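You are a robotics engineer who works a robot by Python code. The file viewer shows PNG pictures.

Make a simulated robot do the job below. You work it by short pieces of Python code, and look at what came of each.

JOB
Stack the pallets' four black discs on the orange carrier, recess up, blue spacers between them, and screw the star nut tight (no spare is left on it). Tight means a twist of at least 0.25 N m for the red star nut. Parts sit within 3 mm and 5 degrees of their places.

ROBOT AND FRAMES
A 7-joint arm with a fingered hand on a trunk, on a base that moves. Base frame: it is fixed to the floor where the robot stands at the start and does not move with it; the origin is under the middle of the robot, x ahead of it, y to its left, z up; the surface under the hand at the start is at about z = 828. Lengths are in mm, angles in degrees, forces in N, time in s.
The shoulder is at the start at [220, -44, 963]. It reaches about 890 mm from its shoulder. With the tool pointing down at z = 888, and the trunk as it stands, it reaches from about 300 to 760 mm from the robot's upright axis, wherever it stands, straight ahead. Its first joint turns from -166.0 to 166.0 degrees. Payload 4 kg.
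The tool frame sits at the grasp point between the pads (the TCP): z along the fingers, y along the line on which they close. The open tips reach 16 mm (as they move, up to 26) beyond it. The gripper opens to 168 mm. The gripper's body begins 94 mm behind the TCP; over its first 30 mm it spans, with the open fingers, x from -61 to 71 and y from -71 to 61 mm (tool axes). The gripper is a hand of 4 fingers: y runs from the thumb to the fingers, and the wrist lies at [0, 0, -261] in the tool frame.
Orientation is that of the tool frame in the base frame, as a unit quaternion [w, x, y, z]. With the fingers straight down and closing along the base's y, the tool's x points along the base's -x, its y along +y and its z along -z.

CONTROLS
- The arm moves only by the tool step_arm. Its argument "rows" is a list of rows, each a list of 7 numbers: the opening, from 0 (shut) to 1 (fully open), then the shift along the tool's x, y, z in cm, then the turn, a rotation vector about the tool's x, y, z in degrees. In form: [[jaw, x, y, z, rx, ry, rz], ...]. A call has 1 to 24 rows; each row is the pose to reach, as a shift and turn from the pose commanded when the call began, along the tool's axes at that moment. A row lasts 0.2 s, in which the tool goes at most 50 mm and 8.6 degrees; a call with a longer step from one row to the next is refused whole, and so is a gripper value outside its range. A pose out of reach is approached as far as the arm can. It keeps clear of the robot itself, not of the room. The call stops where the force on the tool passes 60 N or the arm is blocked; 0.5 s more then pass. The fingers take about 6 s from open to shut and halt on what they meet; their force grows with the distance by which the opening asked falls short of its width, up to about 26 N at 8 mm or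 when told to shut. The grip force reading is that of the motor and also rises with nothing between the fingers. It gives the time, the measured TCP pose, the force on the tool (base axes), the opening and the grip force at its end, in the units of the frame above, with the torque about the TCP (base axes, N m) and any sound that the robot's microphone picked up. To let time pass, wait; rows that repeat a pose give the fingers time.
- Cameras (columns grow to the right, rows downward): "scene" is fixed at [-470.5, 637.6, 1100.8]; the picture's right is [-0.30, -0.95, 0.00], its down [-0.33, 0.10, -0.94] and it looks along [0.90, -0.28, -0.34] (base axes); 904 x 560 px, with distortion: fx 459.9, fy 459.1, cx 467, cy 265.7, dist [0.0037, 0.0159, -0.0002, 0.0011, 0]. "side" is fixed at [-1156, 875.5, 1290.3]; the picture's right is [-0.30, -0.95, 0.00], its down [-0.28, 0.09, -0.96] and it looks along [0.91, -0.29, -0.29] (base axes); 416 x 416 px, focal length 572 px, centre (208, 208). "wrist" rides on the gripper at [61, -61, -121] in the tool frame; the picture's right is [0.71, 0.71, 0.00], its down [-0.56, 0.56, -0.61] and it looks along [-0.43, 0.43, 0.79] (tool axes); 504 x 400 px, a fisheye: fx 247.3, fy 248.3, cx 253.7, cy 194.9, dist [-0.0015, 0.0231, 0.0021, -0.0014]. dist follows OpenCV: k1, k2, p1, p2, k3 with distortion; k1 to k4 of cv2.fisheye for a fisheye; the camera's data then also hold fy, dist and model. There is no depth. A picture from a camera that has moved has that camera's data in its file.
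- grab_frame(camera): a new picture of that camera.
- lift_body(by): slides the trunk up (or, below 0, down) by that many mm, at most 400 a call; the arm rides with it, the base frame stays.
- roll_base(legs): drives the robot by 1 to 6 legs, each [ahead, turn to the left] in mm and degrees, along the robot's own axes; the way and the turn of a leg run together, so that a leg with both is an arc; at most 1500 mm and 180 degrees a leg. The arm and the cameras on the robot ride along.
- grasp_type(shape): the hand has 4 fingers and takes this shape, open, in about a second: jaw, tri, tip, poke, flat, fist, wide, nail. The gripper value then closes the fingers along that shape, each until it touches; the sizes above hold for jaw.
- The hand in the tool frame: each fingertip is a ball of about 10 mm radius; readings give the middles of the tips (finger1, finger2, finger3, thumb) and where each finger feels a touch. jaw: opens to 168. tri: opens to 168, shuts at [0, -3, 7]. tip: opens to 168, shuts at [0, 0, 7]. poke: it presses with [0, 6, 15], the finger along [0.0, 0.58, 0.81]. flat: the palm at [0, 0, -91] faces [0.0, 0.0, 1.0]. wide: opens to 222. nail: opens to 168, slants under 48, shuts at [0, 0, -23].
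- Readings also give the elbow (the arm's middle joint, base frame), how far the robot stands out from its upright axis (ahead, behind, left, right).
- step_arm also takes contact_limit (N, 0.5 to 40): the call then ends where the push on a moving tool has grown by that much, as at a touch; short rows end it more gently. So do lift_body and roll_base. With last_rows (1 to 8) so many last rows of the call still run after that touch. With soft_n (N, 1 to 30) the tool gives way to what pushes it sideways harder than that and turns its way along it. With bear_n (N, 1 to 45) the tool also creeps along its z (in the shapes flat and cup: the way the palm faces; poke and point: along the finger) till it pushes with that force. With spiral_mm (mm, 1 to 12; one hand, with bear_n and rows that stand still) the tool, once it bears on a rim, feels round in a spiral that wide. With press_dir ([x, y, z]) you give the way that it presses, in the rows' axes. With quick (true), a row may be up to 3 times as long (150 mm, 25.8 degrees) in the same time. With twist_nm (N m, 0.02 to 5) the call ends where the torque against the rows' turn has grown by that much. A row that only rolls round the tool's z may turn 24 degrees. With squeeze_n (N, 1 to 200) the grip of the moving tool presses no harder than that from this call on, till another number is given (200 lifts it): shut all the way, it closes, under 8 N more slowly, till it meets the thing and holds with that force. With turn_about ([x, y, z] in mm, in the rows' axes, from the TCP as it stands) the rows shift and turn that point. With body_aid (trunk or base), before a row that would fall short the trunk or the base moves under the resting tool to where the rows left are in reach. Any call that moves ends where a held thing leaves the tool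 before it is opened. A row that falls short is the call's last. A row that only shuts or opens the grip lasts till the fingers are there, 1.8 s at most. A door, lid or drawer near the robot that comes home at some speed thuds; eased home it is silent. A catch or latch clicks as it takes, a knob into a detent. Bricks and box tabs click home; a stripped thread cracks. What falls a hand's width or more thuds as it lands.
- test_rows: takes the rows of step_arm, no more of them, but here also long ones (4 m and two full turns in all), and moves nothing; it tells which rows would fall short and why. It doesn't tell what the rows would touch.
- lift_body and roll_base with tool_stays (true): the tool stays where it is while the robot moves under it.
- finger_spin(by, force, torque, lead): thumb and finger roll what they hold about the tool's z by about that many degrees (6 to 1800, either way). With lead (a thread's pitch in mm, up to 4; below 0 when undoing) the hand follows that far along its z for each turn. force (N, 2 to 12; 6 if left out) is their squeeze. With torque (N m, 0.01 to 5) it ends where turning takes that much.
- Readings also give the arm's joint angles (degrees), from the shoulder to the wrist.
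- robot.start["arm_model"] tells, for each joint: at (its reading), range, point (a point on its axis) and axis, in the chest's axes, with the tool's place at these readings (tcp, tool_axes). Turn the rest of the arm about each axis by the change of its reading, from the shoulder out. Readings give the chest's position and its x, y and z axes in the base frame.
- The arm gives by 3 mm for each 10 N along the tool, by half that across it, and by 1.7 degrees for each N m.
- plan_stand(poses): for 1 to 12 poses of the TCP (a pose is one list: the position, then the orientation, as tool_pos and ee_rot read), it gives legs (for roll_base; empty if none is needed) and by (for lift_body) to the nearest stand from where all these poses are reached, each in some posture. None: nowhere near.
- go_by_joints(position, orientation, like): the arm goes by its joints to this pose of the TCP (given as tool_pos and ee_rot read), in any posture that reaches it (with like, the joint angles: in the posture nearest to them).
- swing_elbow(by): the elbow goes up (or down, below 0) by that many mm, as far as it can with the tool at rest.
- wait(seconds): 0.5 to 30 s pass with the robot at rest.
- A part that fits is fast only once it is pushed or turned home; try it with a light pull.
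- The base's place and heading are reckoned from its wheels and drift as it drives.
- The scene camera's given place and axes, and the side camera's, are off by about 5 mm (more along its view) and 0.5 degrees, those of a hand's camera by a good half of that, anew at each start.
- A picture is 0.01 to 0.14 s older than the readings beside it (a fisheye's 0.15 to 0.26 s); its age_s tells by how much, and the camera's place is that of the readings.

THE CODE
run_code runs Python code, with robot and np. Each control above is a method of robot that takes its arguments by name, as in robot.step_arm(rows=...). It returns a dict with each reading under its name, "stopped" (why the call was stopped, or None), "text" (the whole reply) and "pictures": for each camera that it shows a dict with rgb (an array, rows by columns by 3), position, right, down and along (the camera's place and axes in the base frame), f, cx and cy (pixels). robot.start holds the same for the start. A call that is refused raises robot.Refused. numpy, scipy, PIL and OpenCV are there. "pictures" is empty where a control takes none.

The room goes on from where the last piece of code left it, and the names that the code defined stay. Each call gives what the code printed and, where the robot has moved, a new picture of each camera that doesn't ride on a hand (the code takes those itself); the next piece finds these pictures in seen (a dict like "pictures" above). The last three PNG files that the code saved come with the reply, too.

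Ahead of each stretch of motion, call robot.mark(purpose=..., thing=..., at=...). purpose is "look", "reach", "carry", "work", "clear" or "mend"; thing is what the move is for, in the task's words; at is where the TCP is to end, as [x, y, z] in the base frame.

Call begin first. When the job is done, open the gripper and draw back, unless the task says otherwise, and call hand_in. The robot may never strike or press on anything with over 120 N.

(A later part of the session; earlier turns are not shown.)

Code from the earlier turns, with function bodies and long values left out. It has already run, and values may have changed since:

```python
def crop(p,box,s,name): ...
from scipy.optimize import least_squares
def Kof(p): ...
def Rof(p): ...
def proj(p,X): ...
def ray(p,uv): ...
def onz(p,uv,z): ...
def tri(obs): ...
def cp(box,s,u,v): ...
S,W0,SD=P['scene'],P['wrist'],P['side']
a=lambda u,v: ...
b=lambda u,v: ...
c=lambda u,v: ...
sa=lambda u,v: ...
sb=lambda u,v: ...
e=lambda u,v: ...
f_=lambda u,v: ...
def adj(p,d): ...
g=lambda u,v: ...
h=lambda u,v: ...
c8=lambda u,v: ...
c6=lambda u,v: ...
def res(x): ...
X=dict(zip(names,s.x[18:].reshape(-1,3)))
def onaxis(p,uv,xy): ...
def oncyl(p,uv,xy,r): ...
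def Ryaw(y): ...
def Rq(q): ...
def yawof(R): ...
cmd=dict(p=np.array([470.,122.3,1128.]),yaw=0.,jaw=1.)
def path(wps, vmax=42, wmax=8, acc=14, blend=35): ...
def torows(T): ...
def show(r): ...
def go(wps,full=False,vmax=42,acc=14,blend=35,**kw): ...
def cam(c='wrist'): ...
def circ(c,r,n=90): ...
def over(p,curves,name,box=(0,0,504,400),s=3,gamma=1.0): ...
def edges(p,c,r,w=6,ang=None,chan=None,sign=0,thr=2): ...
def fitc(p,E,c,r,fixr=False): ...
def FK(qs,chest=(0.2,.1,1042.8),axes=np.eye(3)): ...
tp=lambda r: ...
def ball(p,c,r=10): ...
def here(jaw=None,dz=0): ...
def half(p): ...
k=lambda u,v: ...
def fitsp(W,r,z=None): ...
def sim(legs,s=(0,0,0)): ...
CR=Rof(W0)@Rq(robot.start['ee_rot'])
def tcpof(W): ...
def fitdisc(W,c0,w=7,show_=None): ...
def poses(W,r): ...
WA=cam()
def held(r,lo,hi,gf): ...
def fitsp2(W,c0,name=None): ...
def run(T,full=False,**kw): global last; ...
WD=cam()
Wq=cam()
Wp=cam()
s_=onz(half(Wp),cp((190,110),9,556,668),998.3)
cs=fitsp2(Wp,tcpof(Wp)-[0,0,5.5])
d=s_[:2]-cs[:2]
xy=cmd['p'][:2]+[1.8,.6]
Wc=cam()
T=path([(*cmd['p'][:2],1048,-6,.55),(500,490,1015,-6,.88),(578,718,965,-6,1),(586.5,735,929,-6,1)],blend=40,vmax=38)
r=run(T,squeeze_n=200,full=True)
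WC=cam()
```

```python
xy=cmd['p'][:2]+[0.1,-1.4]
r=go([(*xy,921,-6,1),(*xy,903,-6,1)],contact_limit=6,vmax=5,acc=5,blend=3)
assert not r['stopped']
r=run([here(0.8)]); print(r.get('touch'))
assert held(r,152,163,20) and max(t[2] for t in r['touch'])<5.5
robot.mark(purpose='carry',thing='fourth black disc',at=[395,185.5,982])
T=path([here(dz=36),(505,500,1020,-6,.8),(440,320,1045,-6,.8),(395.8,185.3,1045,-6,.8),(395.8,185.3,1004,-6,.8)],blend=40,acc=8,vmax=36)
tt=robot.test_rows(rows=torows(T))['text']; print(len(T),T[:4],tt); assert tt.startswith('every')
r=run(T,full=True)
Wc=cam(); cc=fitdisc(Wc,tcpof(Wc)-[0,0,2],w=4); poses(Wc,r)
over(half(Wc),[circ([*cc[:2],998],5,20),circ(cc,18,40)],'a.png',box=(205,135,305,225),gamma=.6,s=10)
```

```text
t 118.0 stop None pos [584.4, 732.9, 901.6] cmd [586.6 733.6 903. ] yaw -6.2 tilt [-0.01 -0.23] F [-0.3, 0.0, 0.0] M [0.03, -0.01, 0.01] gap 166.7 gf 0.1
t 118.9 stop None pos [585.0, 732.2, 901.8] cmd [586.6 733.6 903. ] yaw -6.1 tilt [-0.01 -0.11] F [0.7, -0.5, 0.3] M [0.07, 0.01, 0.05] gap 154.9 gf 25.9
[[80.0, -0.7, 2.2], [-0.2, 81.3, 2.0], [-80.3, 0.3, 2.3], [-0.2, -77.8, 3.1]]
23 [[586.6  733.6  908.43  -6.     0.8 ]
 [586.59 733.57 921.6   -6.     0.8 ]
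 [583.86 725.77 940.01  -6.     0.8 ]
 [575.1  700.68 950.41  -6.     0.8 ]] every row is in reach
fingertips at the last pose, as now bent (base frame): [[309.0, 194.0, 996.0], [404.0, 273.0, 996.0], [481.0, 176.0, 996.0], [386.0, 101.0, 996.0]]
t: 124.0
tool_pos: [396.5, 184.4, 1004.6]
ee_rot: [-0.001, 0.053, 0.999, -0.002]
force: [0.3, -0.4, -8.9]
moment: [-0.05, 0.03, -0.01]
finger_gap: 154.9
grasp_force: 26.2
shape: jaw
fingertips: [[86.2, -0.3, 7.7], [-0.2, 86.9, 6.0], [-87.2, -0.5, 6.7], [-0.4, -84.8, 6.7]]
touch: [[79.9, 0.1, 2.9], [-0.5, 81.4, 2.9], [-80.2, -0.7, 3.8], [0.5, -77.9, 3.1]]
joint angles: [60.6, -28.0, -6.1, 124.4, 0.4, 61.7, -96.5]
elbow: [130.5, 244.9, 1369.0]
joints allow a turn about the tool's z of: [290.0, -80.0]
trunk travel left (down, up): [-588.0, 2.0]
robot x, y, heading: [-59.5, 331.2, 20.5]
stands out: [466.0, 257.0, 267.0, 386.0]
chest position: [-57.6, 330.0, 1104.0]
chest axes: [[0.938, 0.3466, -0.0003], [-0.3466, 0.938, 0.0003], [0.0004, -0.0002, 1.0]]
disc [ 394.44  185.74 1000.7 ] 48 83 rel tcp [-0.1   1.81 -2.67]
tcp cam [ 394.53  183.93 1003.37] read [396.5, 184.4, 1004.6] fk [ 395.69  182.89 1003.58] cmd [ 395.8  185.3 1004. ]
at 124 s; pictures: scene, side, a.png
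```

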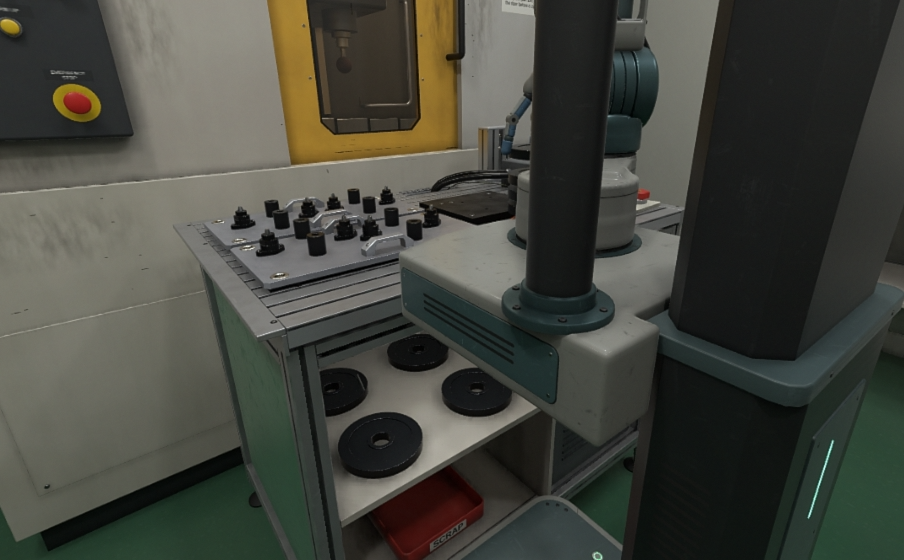

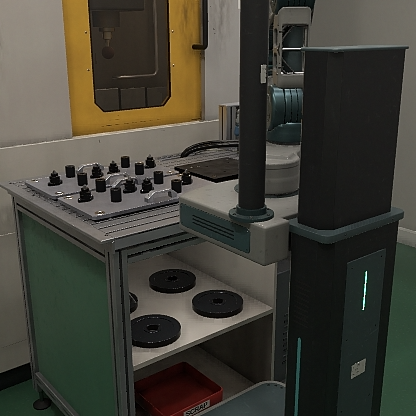

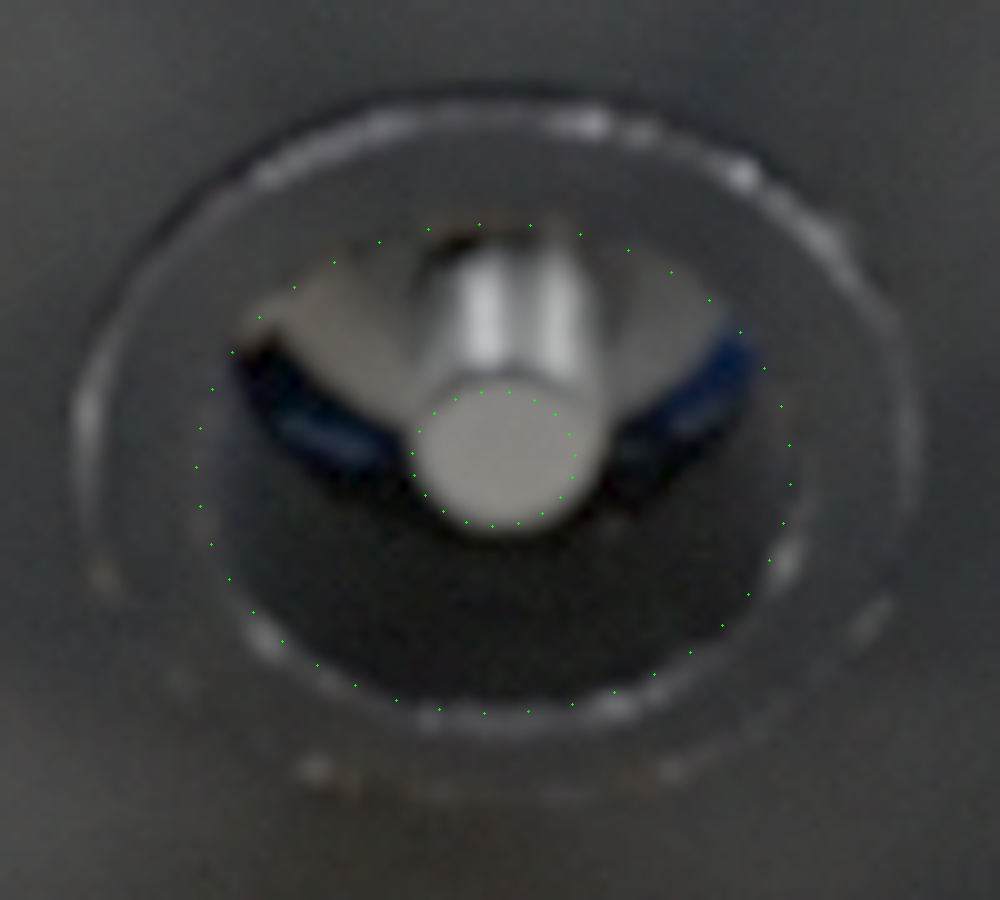

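```python
xy=cmd['p'][:2]+[-.4,0]
T=[(*xy,z,-6,.8) for z in [1000,995,990,986.5,985,983.5,982,980.5,979,977.5]]
r=run(T,contact_limit=9)
Wc=cam(); cc=fitdisc(Wc,tcpof(Wc)-[0,0,2.5],w=4); poses(Wc,r)
assert r['stopped'] and cc[2]<982.5
robot.mark(purpose='clear',thing='fourth black disc',at=[395,185,1030])
r=run([here(1.0)])
W4=cam(); c4=fitdisc(W4,tcpof(W4)-[0,0,2.5],w=4,show_='a.png'); poses(W4,r)
robot.mark(purpose='reach',thing='red star nut',at=[503,-131,870])
T=path([(*cmd['p'][:2],1042,-7,.9),(480,-70,1000,-20,.58),(500,-125,950,-24,.48),(503,-130,912,-25,.44)],blend=30,vmax=30)
tt=robot.test_rows(rows=torows(T))['text']; print(len(T),T[:5],tt); assert tt.startswith('every')
r=run(T,full=True)
Wn=cam(); poses(Wn,r)
over(Wn,[],'b.png',box=(180,70,330,220),gamma=.8,s=7)
```

```text
t 126.6 stop stopped in row 10: the force on the tool changed by as much as was asked; the commanded pose now lies on the row's line, as far along as the tool got pos [394.7, 184.4, 980.9] cmd [395.4 185.3 980.9] yaw -6.1 tilt [-0.12 -0.11] F [-1.0, 0.0, -6.3] M [0.0, 0.01, -0.01] gap 155.3 gf 25.6
disc [392.76 185.41 979.68] 42 77 rel tcp [-0.21  1.97 -2.53]
tcp cam [392.97 183.43 982.22] read [394.7, 184.4, 980.9] fk [395.29 182.87 982.29] cmd [395.4 185.3 980.9]
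t 127.5 stop None pos [393.6, 185.4, 981.2] cmd [395.4 185.3 980.9] yaw -6.2 tilt [ 0.1  -0.23] F [0.2, -0.1, 0.0] M [0.02, -0.01, 0.01] gap 167.5 gf 0.0
disc [392.8  185.59 980.12] 42 72 rel tcp [ 0.52  1.79 -2.61]
tcp cam [392.28 183.8  982.72] read [393.6, 185.4, 981.2] fk [394.31 183.14 982.14] cmd [395.4 185.3 980.9]
17 [[ 395.4   185.3   990.16   -6.15    0.98]
 [ 395.41  185.27 1012.66   -6.52    0.95]
 [ 399.28  173.61 1036.26   -7.53    0.89]
 [ 408.08  147.03 1035.7    -8.95    0.85]
 [ 416.89  120.44 1031.33  -10.3     0.82]] every row is in reach
fingertips at the last pose, as now bent (base frame): [[417.0, -91.0, 906.0], [541.0, -45.0, 907.0], [586.0, -170.0, 906.0], [461.0, -216.0, 906.0]]
t: 131.4
tool_pos: [501.8, -132.0, 913.7]
ee_rot: [0.0, 0.218, 0.976, -0.001]
force: [0.6, -0.6, 0.1]
moment: [0.0, -0.05, 0.03]
finger_gap: 70.7
grasp_force: 0.1
shape: jaw
fingertips: [[42.5, 0.3, 6.1], [0.0, 44.1, 6.9], [-42.9, 0.2, 6.1], [-0.6, -45.0, 5.9]]
joint angles: [66.6, -3.2, 60.4, 42.5, 0.1, 77.2, -108.0]
elbow: [292.7, 65.0, 1202.6]
joints allow a turn about the tool's z of: [310.0, -100.0]
trunk travel left (down, up): [-588.0, 2.0]
robot x, y, heading: [-59.5, 331.2, 20.5]
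stands out: [435.0, 257.0, 267.0, 698.0]
chest position: [-58.0, 330.0, 1104.0]
chest axes: [[0.938, 0.3465, 0.0001], [-0.3465, 0.938, 0.0001], [0.0, -0.0002, 1.0]]
tcp cam [ 500.12 -132.88  913.57] read [501.8, -132.0, 913.7] fk [ 501.5  -133.43  912.72] cmd [ 503. -130.  912.]
at 131 s; pictures: scene, side, a.png, b.png
```

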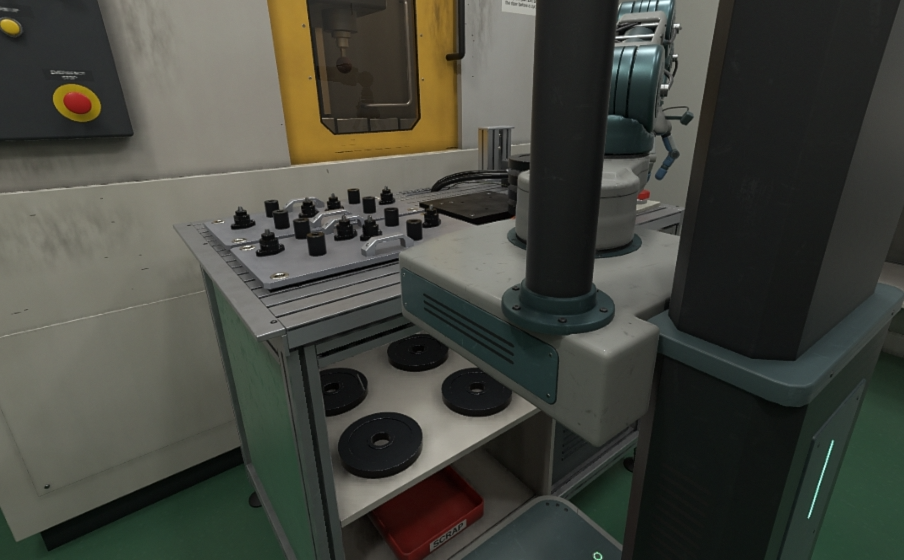

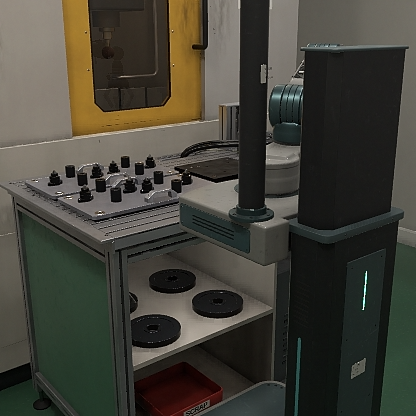

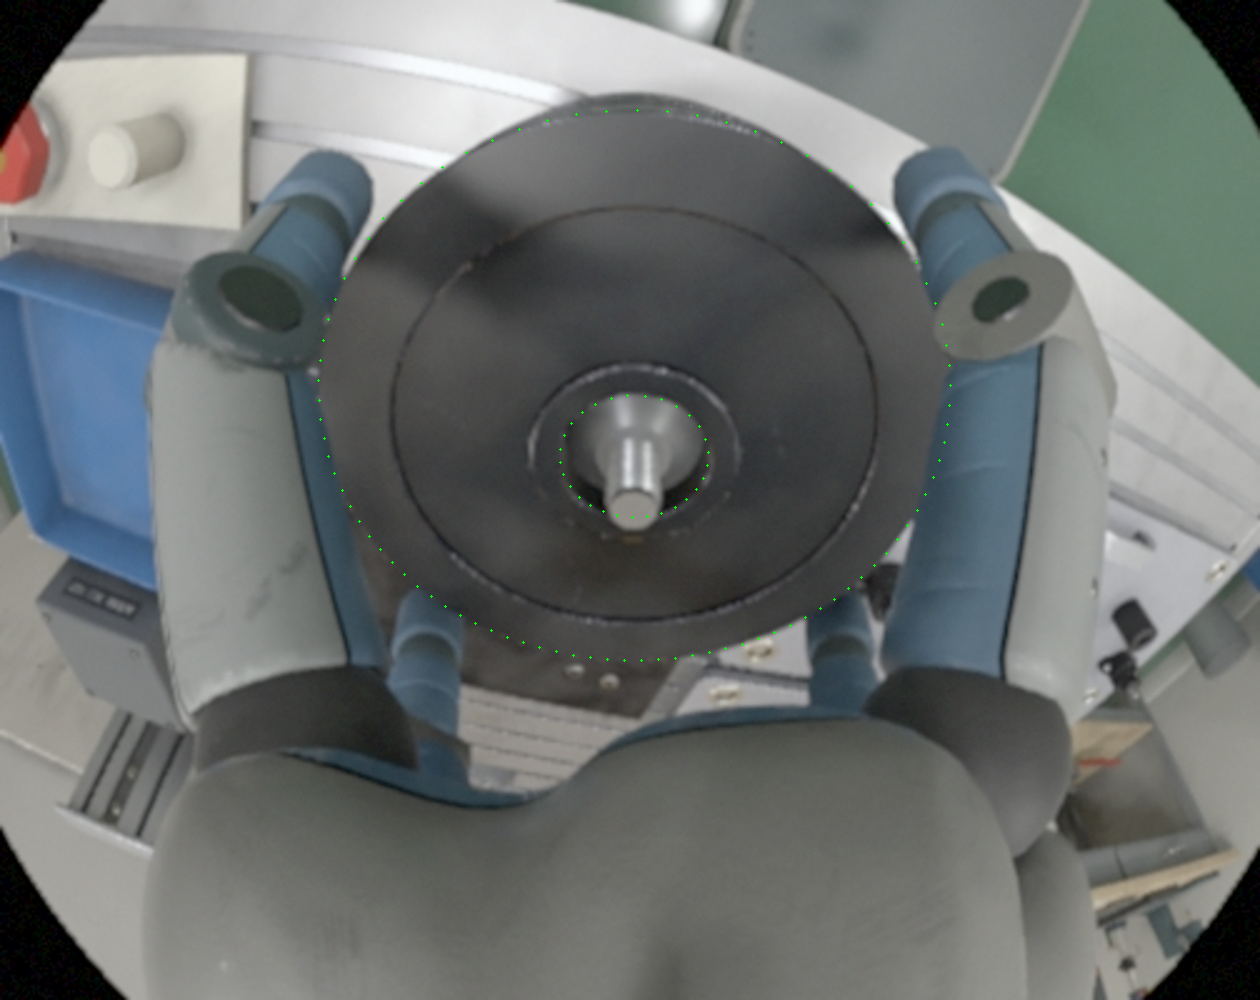

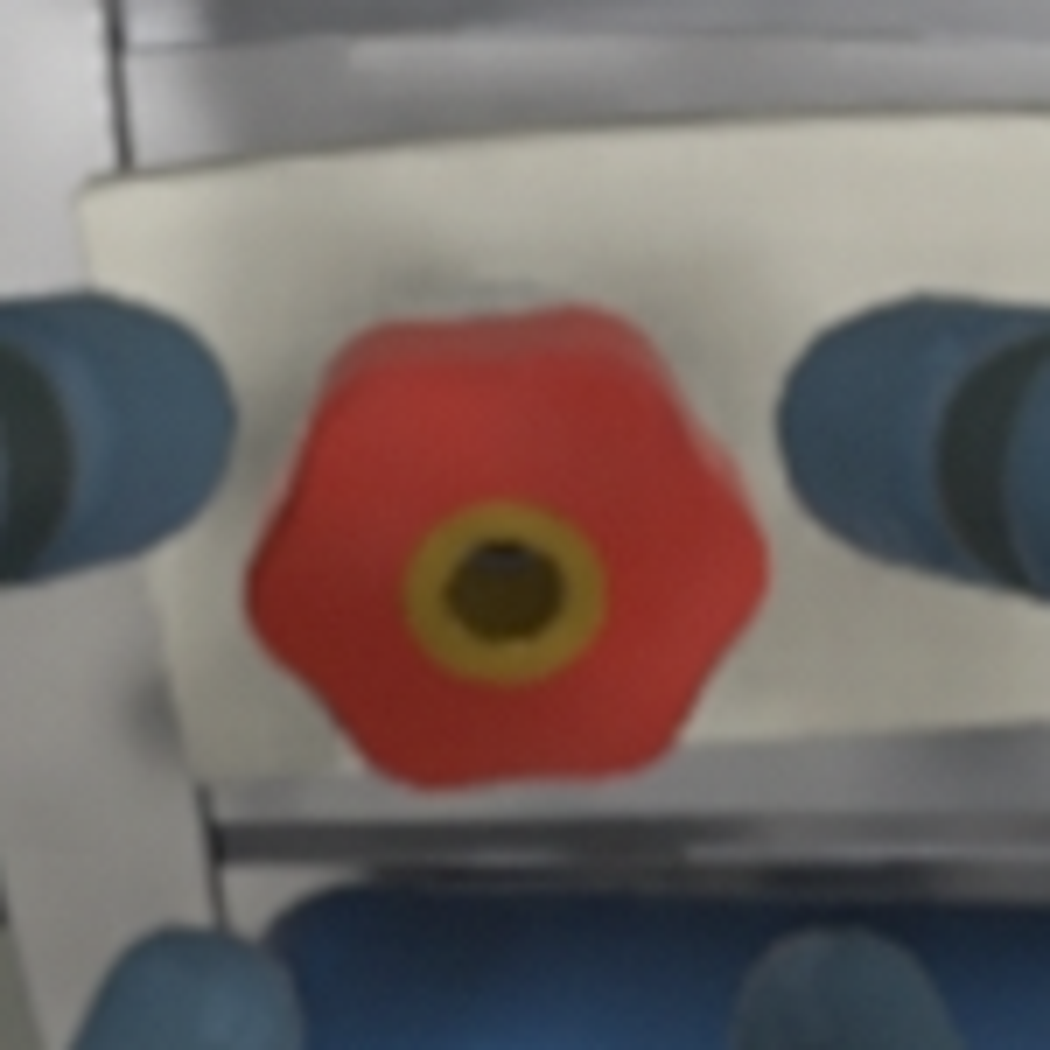

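```python
def fitnut(W,c0,name=None,rb=None):
    Wx=half(W); c0=np.array(c0,float); az=yawof(Rof(W).T@CR)+225
    for w in (3.5,2):
        E=edges(Wx,c0,10.3,w=w,chan=[0,1,-1],sign=-1,ang=np.arange(0,360,6),thr=3); x,ni,nt=fitc(Wx,E,c0,10.3); c0[:2]=x[:2]
    if rb: c0=fitc(Wx,E,c0,rb,True)[0]
    E2=edges(Wx,c0,26,w=5.5,chan=[1,-1,0],sign=-1,ang=az+np.arange(80,281,3),thr=6)
    Q=onz(Wx,E2,c0[2])[:,:2]-c0[:2]; th=np.arctan2(Q[:,1],Q[:,0]); rr=np.hypot(*Q.T)
    s=least_squares(lambda v:v[0]+v[1]*np.cos(6*th)+v[2]*np.sin(6*th)-rr,[26,0,0],loss='soft_l1',f_scale=.3).x
    ang=np.degrees(np.arctan2(s[2],s[1]))/6%60
    print('nut',c0,'brass r %.2f'%x[2],ni,nt,'rel',c0-tcpof(W),'mean r %.2f amp %.2f lobe %.1f'%(s[0],np.hypot(*s[1:]),ang))
    if name:
        u=np.radians(np.arange(0,360,5)); R_=s[0]+s[1]*np.cos(6*u)+s[2]*np.sin(6*u)
        over(Wx,[circ(c0,x[2],30),c0+np.c_[R_*np.cos(u),R_*np.sin(u),0*u]],name,box=(170,80,340,240),gamma=.7,s=6)
    return c0,s[0],ang
cn,rn,an=fitnut(Wn,[*onz(half(Wn),cp((180,70),7,506,593),870)],'a.png')
Wx=half(Wn)
# plate corner and table corner as height references
print('plate corner',onz(Wx,cp((180,70),7,78,188),839))
print('nut vs peg old',X['nut']-X['peg'])
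for z in (866,868,870,872): 
    print(z,onz(Wx,cp((180,70),7,506,593),z),onz(half(W0),c(355,17),z)-onz(half(W0),c(524,50),877))
print(tri([(Wx,cp((180,70),7,768,565)),(half(W4),cp((0,0),2.5,30,150))]))
```

```text
nut [ 503.88 -131.73  870.  ] brass r 10.79 60 60 rel [  3.76   1.15 -43.57] mean r 25.92 amp 1.68 lobe 54.2
plate corner [ 484.98 -190.86  839.  ]
nut vs peg old [ 39.78 -87.54  -8.29]
866 [ 505.68 -130.92  866.  ] [ 40.82 -89.35 -11.  ]
868 [ 504.65 -131.28  868.  ] [ 40.3  -88.37  -9.  ]
870 [ 503.62 -131.63  870.  ] [ 39.78 -87.39  -7.  ]
872 [ 502.59 -131.99  872.  ] [ 39.25 -86.41  -5.  ]
(array([ 491.38, -105.83,  867.12]), [0.5, 0.5])
at 131 s; pictures: a.png
```

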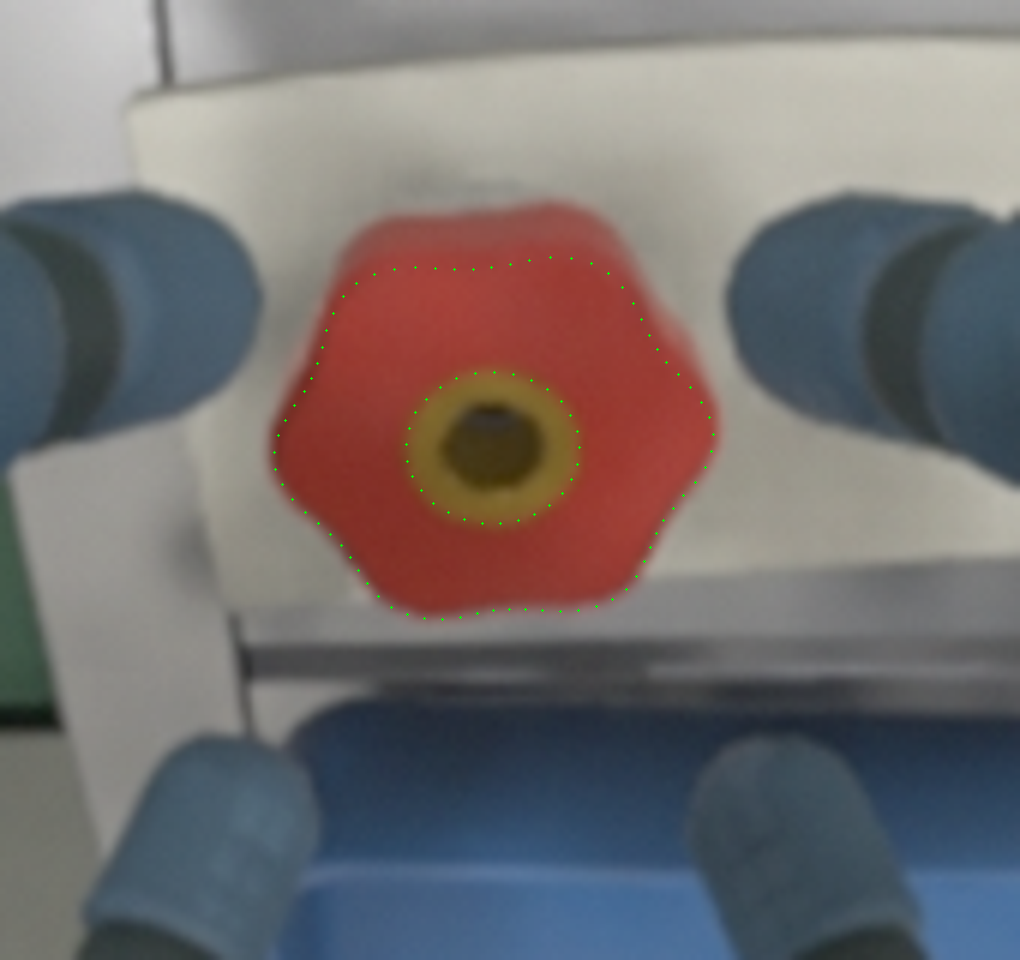

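```python
s4=onz(half(W4),cp((0,0),2.5,633,508),c4[2]+18.5); dstud=s4[:2]-c4[:2]; print('stud-disc',dstud)
xy=cmd['p'][:2]+[4.8,1.2]
r=go([(*xy,890,-21,.44),(*xy,866.7,-21,.44)],acc=7,blend=8)
Wn2=cam(); poses(Wn2,r); cn2,rn2,an2=fitnut(Wn2,[504.5,-131.5,868.5])
print('tri',tri([(half(Wn),proj(half(Wn),cn)[0]),(half(Wn2),proj(half(Wn2),cn2)[0])]))
assert np.linalg.norm((cn2-tcpof(Wn2))[:2])<4
r=run([here(.15)],squeeze_n=10); print(r.get('touch'),r['fingertips'])
Wn3=cam(); cn3,rn3,an3=fitnut(Wn3,[*tcpof(Wn3)[:2],868.5],'a.png')
assert held(r,40,58,6)
robot.mark(purpose='carry',thing='red star nut',at=[394,185,1020])
r=go([here(dz=42)],acc=7)
Wn4=cam(); fitnut(Wn4,tcpof(Wn4)+cn3-tcpof(Wn3))
over(Wn4,[],'b.png',box=(130,60,380,250),gamma=.7,s=4)
over(cam('scene'),[],'c.png',box=(610,120,700,220),gamma=.7,s=9)
```

```text
stud-disc [-0.2  -0.31]
t 132.8 stop None pos [506.9, -128.9, 866.9] cmd [ 507.8 -128.8  866.7] yaw -21.4 tilt [-0.09  0.13] F [0.4, 0.1, -0.4] M [-0.02, -0.01, 0.02] gap 73.5 gf 0.1
tcp cam [ 506.01 -131.51  866.91] read [506.9, -128.9, 866.9] fk [ 507.36 -130.46  866.91] cmd [ 507.8 -128.8  866.7]
nut [ 502.4  -133.77  868.5 ] brass r 10.64 60 60 rel [-3.61 -2.26  1.59] mean r 25.40 amp 1.61 lobe 54.4
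tri (array([ 517.77, -127.18,  843.73]), [0.3, 0.3])
Traceback (most recent call last):
  File "code45", line 7, in <module>
    assert np.linalg.norm((cn2-tcpof(Wn2))[:2])<4
           ^^^^^^^^^^^^^^^^^^^^^^^^^^^^^^^^^^^^^^
AssertionError
at 133 s; pictures: scene, side
```

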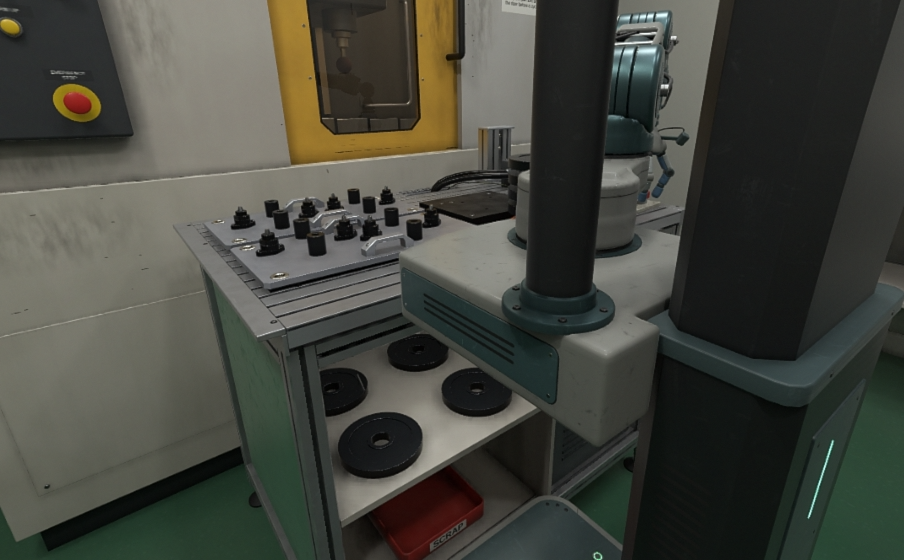

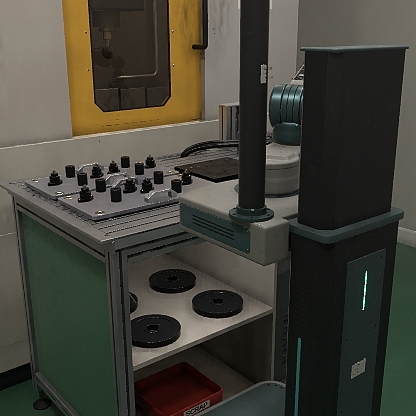

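```python
Wn2b=cam(); print(Wn2['age_s'],Wn2b['age_s']); poses(Wn2b,r); cn2,rn2,an2=fitnut(Wn2b,[504.5,-131.5,868.5],'a.png')
for z in (867,865,863): fitnut(Wn2b,[504.5,-131.5,z]); fitnut(Wn,[504.5,-131.5,z])
over(half(Wn2b),[ball(Wn2b,tcpof(Wn2b)+Rq(r['ee_rot'])@x) for x in r['fingertips']],'b.png',box=(130,60,380,270),gamma=.7,s=4)
over(cam('scene'),[],'c.png',box=(610,140,700,220),gamma=.7,s=11)
```

```text
0.2 0.2
tcp cam [ 506.01 -131.51  866.91] read [506.9, -128.9, 866.9] fk [ 507.36 -130.46  866.91] cmd [ 507.8 -128.8  866.7]
nut [ 502.41 -133.71  868.5 ] brass r 10.63 60 60 rel [-3.6  -2.2   1.59] mean r 25.39 amp 1.63 lobe 54.4
nut [ 503.34 -133.32  867.  ] brass r 10.76 60 60 rel [-2.67 -1.82  0.09] mean r 25.73 amp 1.66 lobe 54.4
nut [ 505.43 -131.19  867.  ] brass r 10.94 60 60 rel [  5.31   1.69 -46.57] mean r 26.39 amp 1.71 lobe 54.2
nut [ 504.6 -132.8  865. ] brass r 10.93 60 60 rel [-1.41 -1.29 -1.91] mean r 26.17 amp 1.68 lobe 54.5
nut [ 506.4  -130.86  865.  ] brass r 11.03 60 60 rel [  6.28   2.02 -48.57] mean r 26.76 amp 1.73 lobe 54.2
nut [ 505.85 -132.27  863.  ] brass r 11.08 60 60 rel [-0.15 -0.76 -3.91] mean r 26.61 amp 1.71 lobe 54.5
nut [ 507.28 -130.55  863.  ] brass r 11.06 60 60 rel [  7.16   2.32 -50.57] mean r 27.19 amp 1.75 lobe 54.1
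at 133 s; pictures: a.png, b.png, c.png
```

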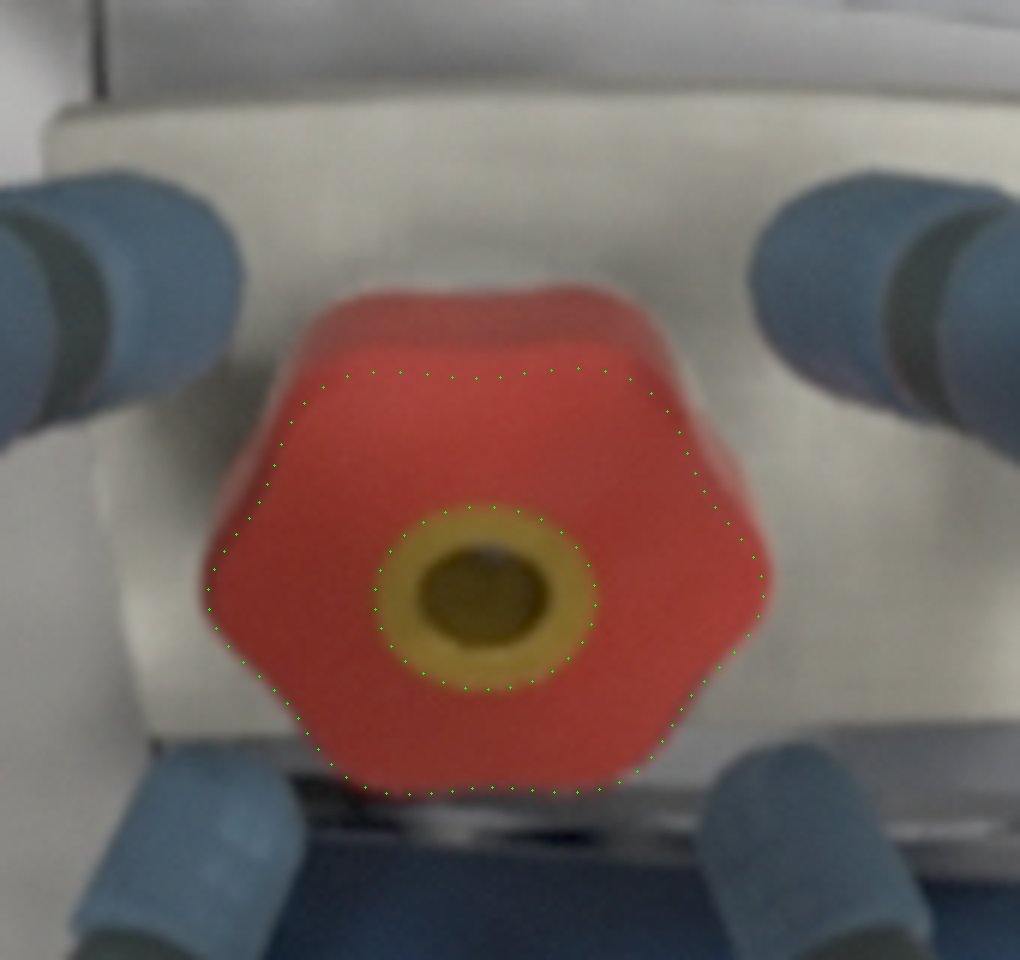

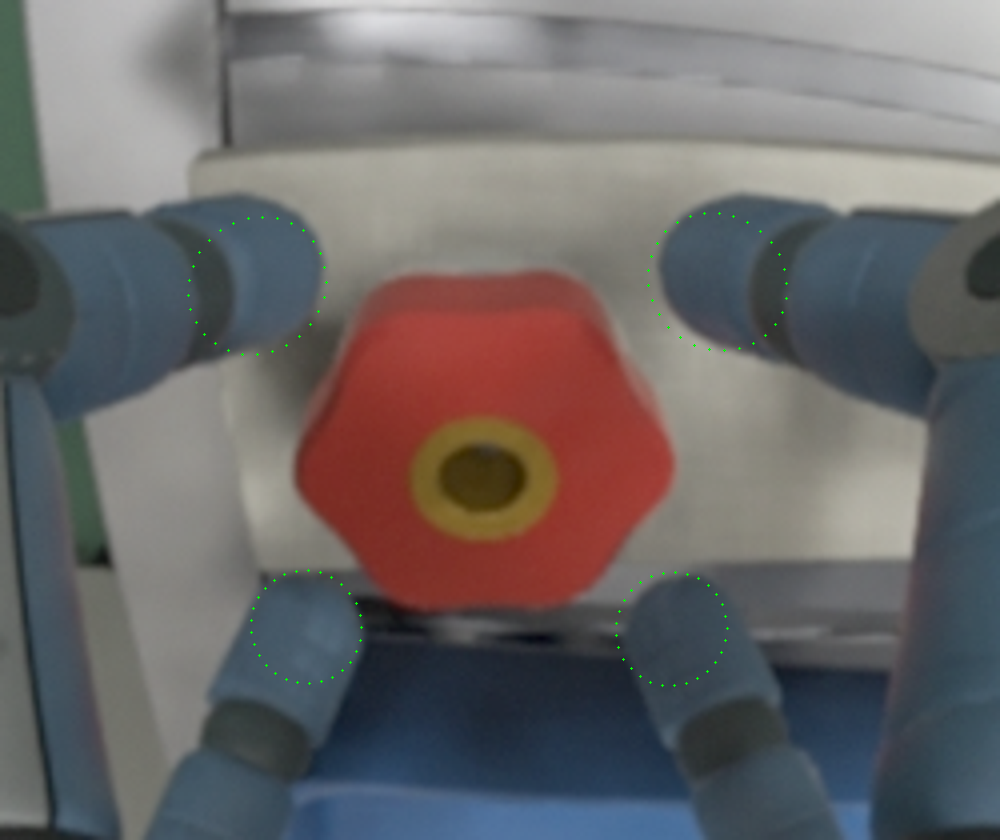

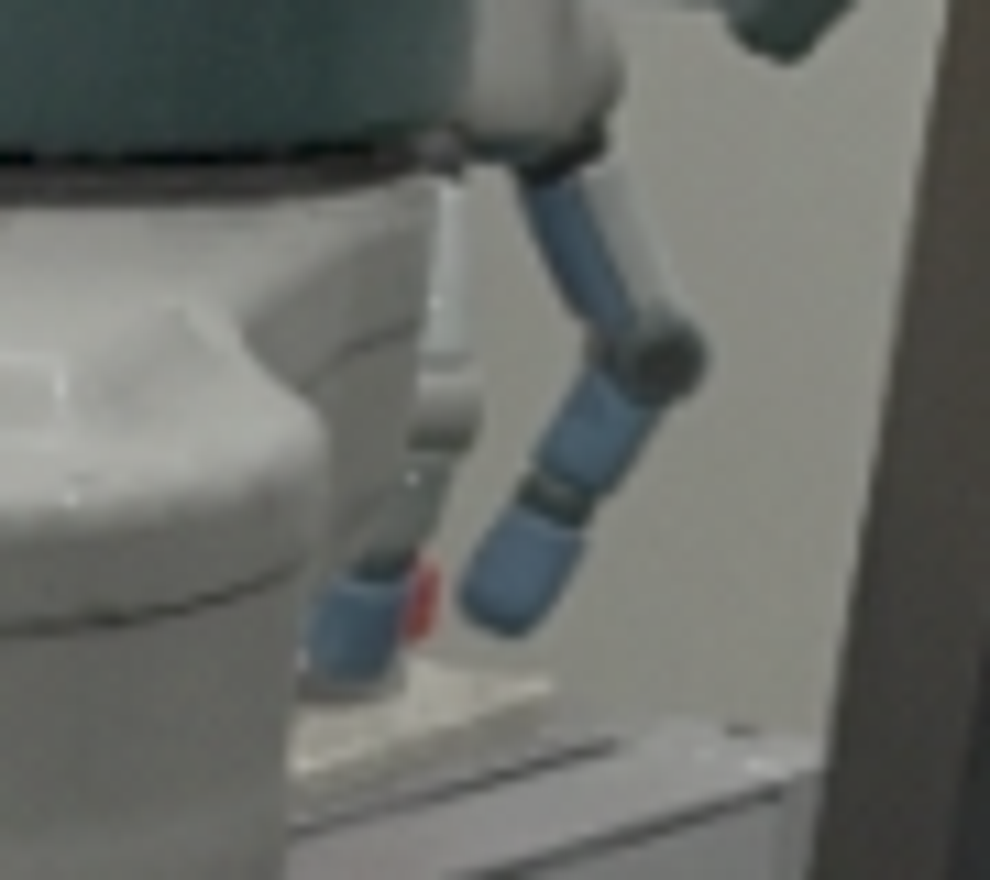

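```python
r=run([(*(cmd['p']+[-1,-1.4,-.7]),-21,.36),(*(cmd['p']+[-1,-1.4,-.7]),-21,.15)],squeeze_n=10); print(r.get('touch'),r['fingertips'])
Wn3=cam(); cn3,rn3,an3=fitnut(Wn3,tcpof(Wn3),'a.png')
assert held(r,40,58,6)
robot.mark(purpose='carry',thing='red star nut',at=[394,185,1020])
r=go([here(dz=42)],acc=7); print(r.get('touch'))
Wn4=cam(); fitnut(Wn4,tcpof(Wn4)+cn3-tcpof(Wn3))
over(Wn4,[],'b.png',box=(130,60,380,250),gamma=.7,s=4)
over(cam('scene'),[],'c.png',box=(610,120,700,220),gamma=.7,s=9)
```

```text
t 134.3 stop None pos [505.7, -129.5, 867.0] cmd [ 506.8 -130.2  866. ] yaw -21.4 tilt [-0.09  0.13] F [0.2, -0.2, 0.3] M [0.03, -0.03, 0.02] gap 48.4 gf 10.3
[[25.8, -0.1, 6.1], [-0.1, 28.1, 7.1], [-27.8, 0.3, 7.5], [0.3, -27.4, 6.7]] [[33.1, -0.5, 6.2], [0.1, 34.2, 6.9], [-35.6, -0.2, 7.1], [0.0, -33.4, 6.8]]
nut [ 504.87 -130.25  867.13] brass r 11.01 60 60 rel [1.49 1.22 0.  ] mean r 26.56 amp 1.55 lobe 54.4
t 135.7 stop None pos [505.2, -128.5, 910.1] cmd [ 506.8 -130.2  908. ] yaw -21.4 tilt [-0.11  0.02] F [-0.7, 1.2, -2.0] M [0.02, 0.0, 0.02] gap 48.4 gf 9.9
[[26.4, 0.6, 5.7], [0.5, 27.9, 6.8], [-28.4, -0.3, 7.3], [0.8, -26.9, 6.8]]
nut [ 505.84 -129.73  909.47] brass r 11.02 60 60 rel [ 1.5   1.26 -0.  ] mean r 26.44 amp 1.50 lobe 54.5
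at 136 s; pictures: scene, side, a.png, b.png, c.png
```

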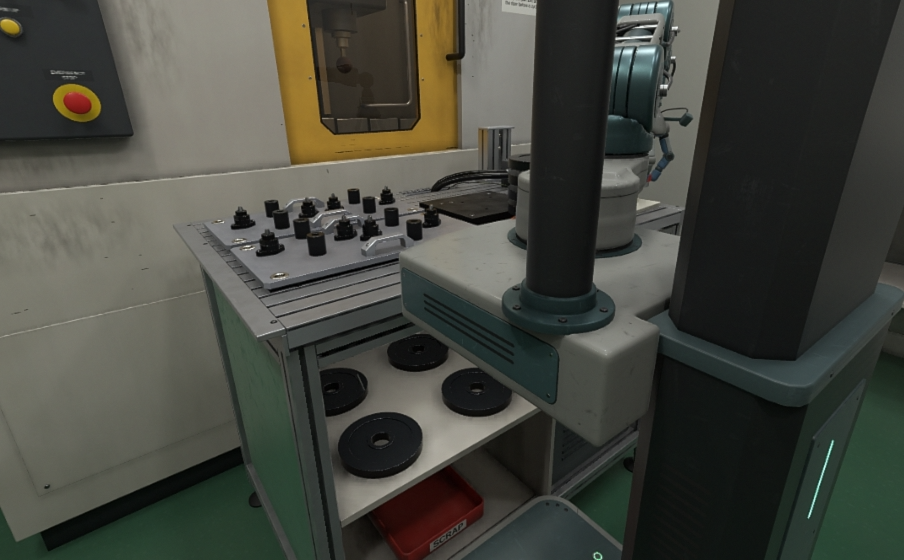

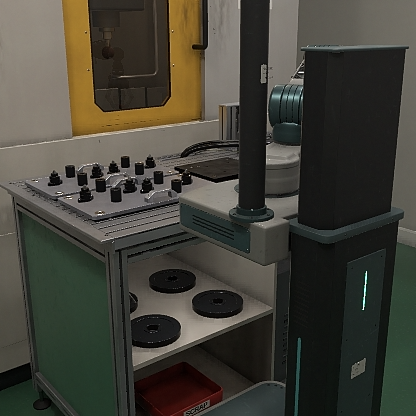

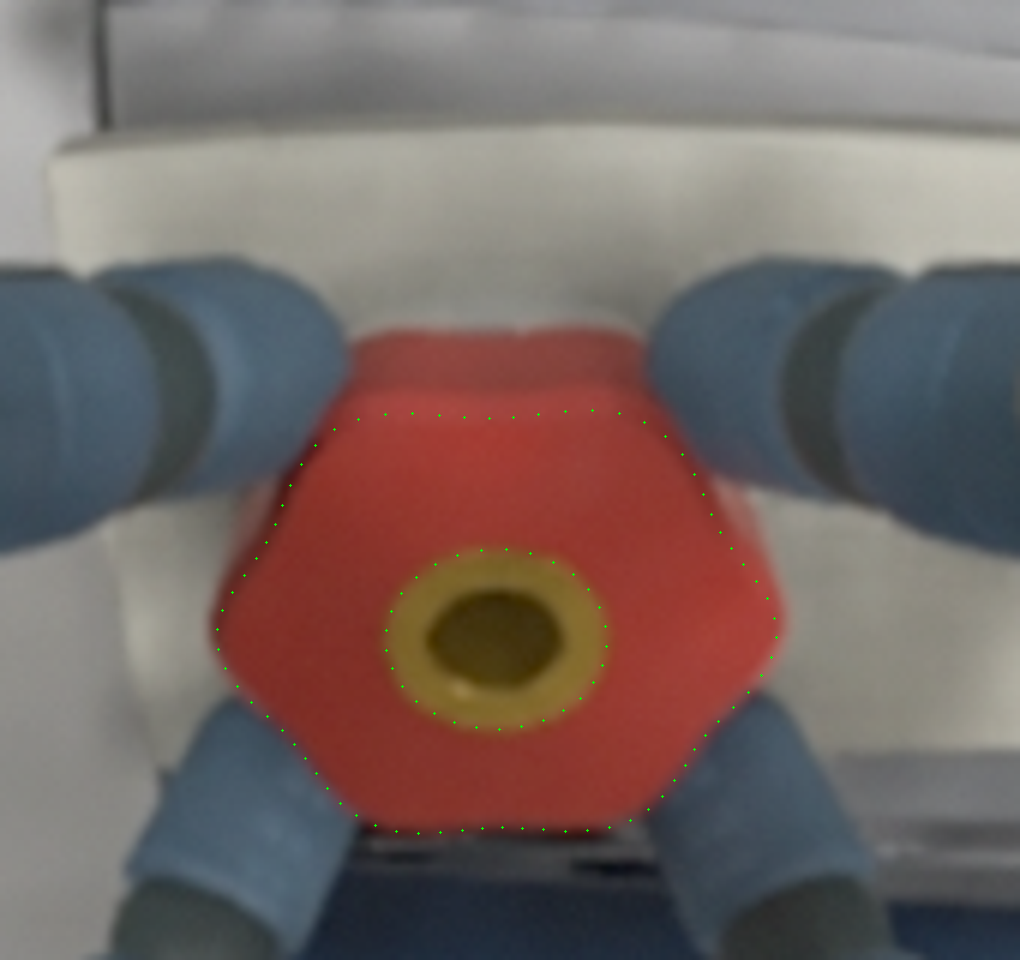

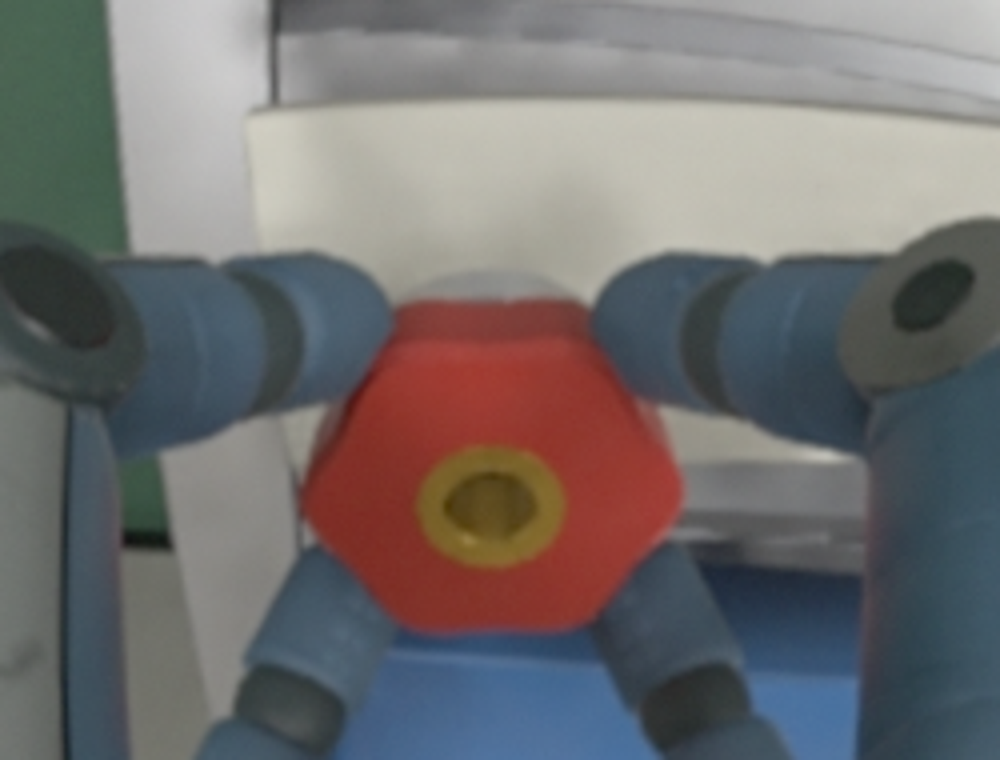

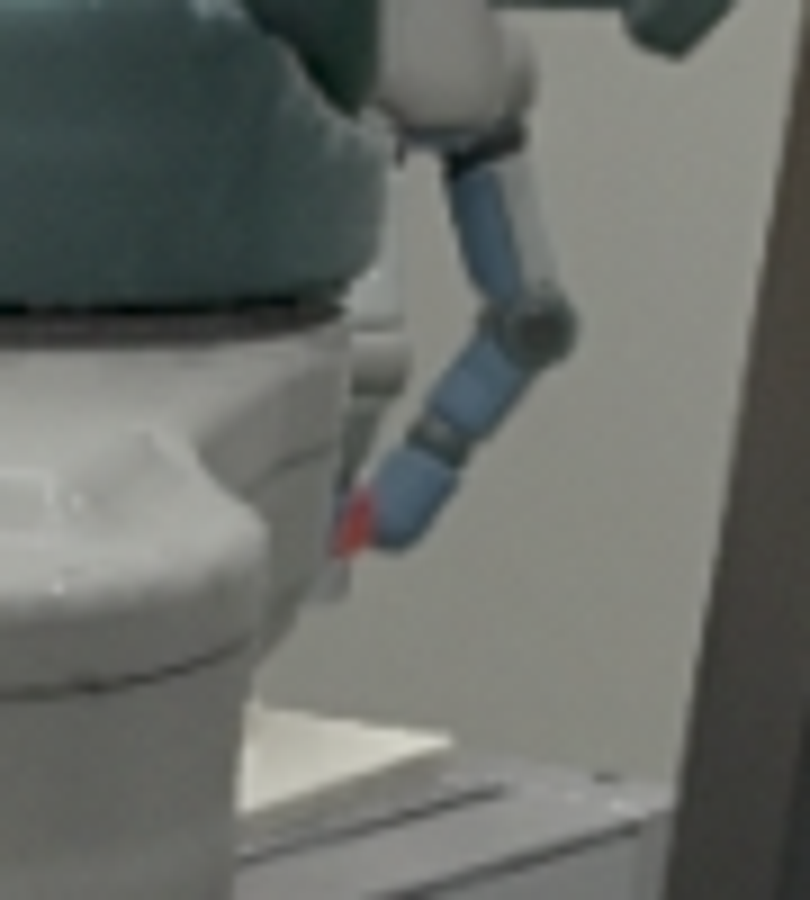

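```python
T=path([(480,-70,1020,2,.15),(445,40,1062,28,.15),(394.5,185,1062,60,.15),(394.5,185,1036,62,.15)],blend=30,vmax=32,acc=10)
tt=robot.test_rows(rows=torows(T))['text']; print(len(T),tt); assert tt.startswith('every')
r=run(T,full=True)
Wt=cam(); poses(Wt,r); ct=fitdisc(Wt,[393,185.5,980],w=5,show_='a.png')
cn5,_,_=fitnut(Wt,tcpof(Wt)+[0,0,.5])
Rt=Rq(r['ee_rot']); print('nut by touch',Rt@np.r_[np.mean(r['fingertips'],0)[:2]*2,0],np.degrees(Rt[:2,2]))
```

```text
17 every row is in reach
fingertips at the last pose, as now bent (base frame): [[378.0, 156.0, 1031.0], [363.0, 201.0, 1030.0], [410.0, 216.0, 1030.0], [422.0, 169.0, 1030.0]]
t: 139.5
tool_pos: [391.9, 183.3, 1038.4]
ee_rot: [-0.002, -0.513, 0.858, 0.002]
force: [0.0, -1.0, -2.5]
moment: [0.0, -0.03, 0.03]
finger_gap: 49.4
grasp_force: 9.9
shape: jaw
fingertips: [[33.1, -0.5, 6.2], [0.5, 34.0, 6.8], [-35.6, -0.2, 7.1], [0.0, -33.7, 6.5]]
touch: [[26.6, -0.5, 6.3], [-0.2, 27.6, 6.0], [-27.6, 0.1, 7.2], [0.2, -26.9, 7.5]]
joint angles: [70.3, -41.6, -5.2, 116.4, -0.4, 69.2, -159.8]
elbow: [114.9, 223.4, 1366.7]
joints allow a turn about the tool's z of: [360.0, -10.0]
trunk travel left (down, up): [-588.0, 2.0]
robot x, y, heading: [-59.5, 331.2, 20.5]
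stands out: [439.0, 257.0, 267.0, 411.0]
chest position: [-57.9, 330.1, 1103.9]
chest axes: [[0.9381, 0.3465, -0.0001], [-0.3465, 0.9381, 0.0001], [0.0001, -0.0001, 1.0]]
tcp cam [ 393.36  184.14 1037.27] read [391.9, 183.3, 1038.4] fk [ 392.37  182.23 1037.54] cmd [ 394.5  185.  1036. ]
disc [395.05 185.69 979.61] 39 75 rel tcp [  1.7    1.55 -57.66]
nut [ 392.15  185.6  1037.77] brass r 11.07 60 60 rel [-1.21  1.46  0.5 ] mean r 26.58 amp 1.42 lobe 17.4
nut by touch [ 0.65  0.79 -0.  ] [-0.31  0.08]
at 140 s; pictures: scene, side, a.png
```

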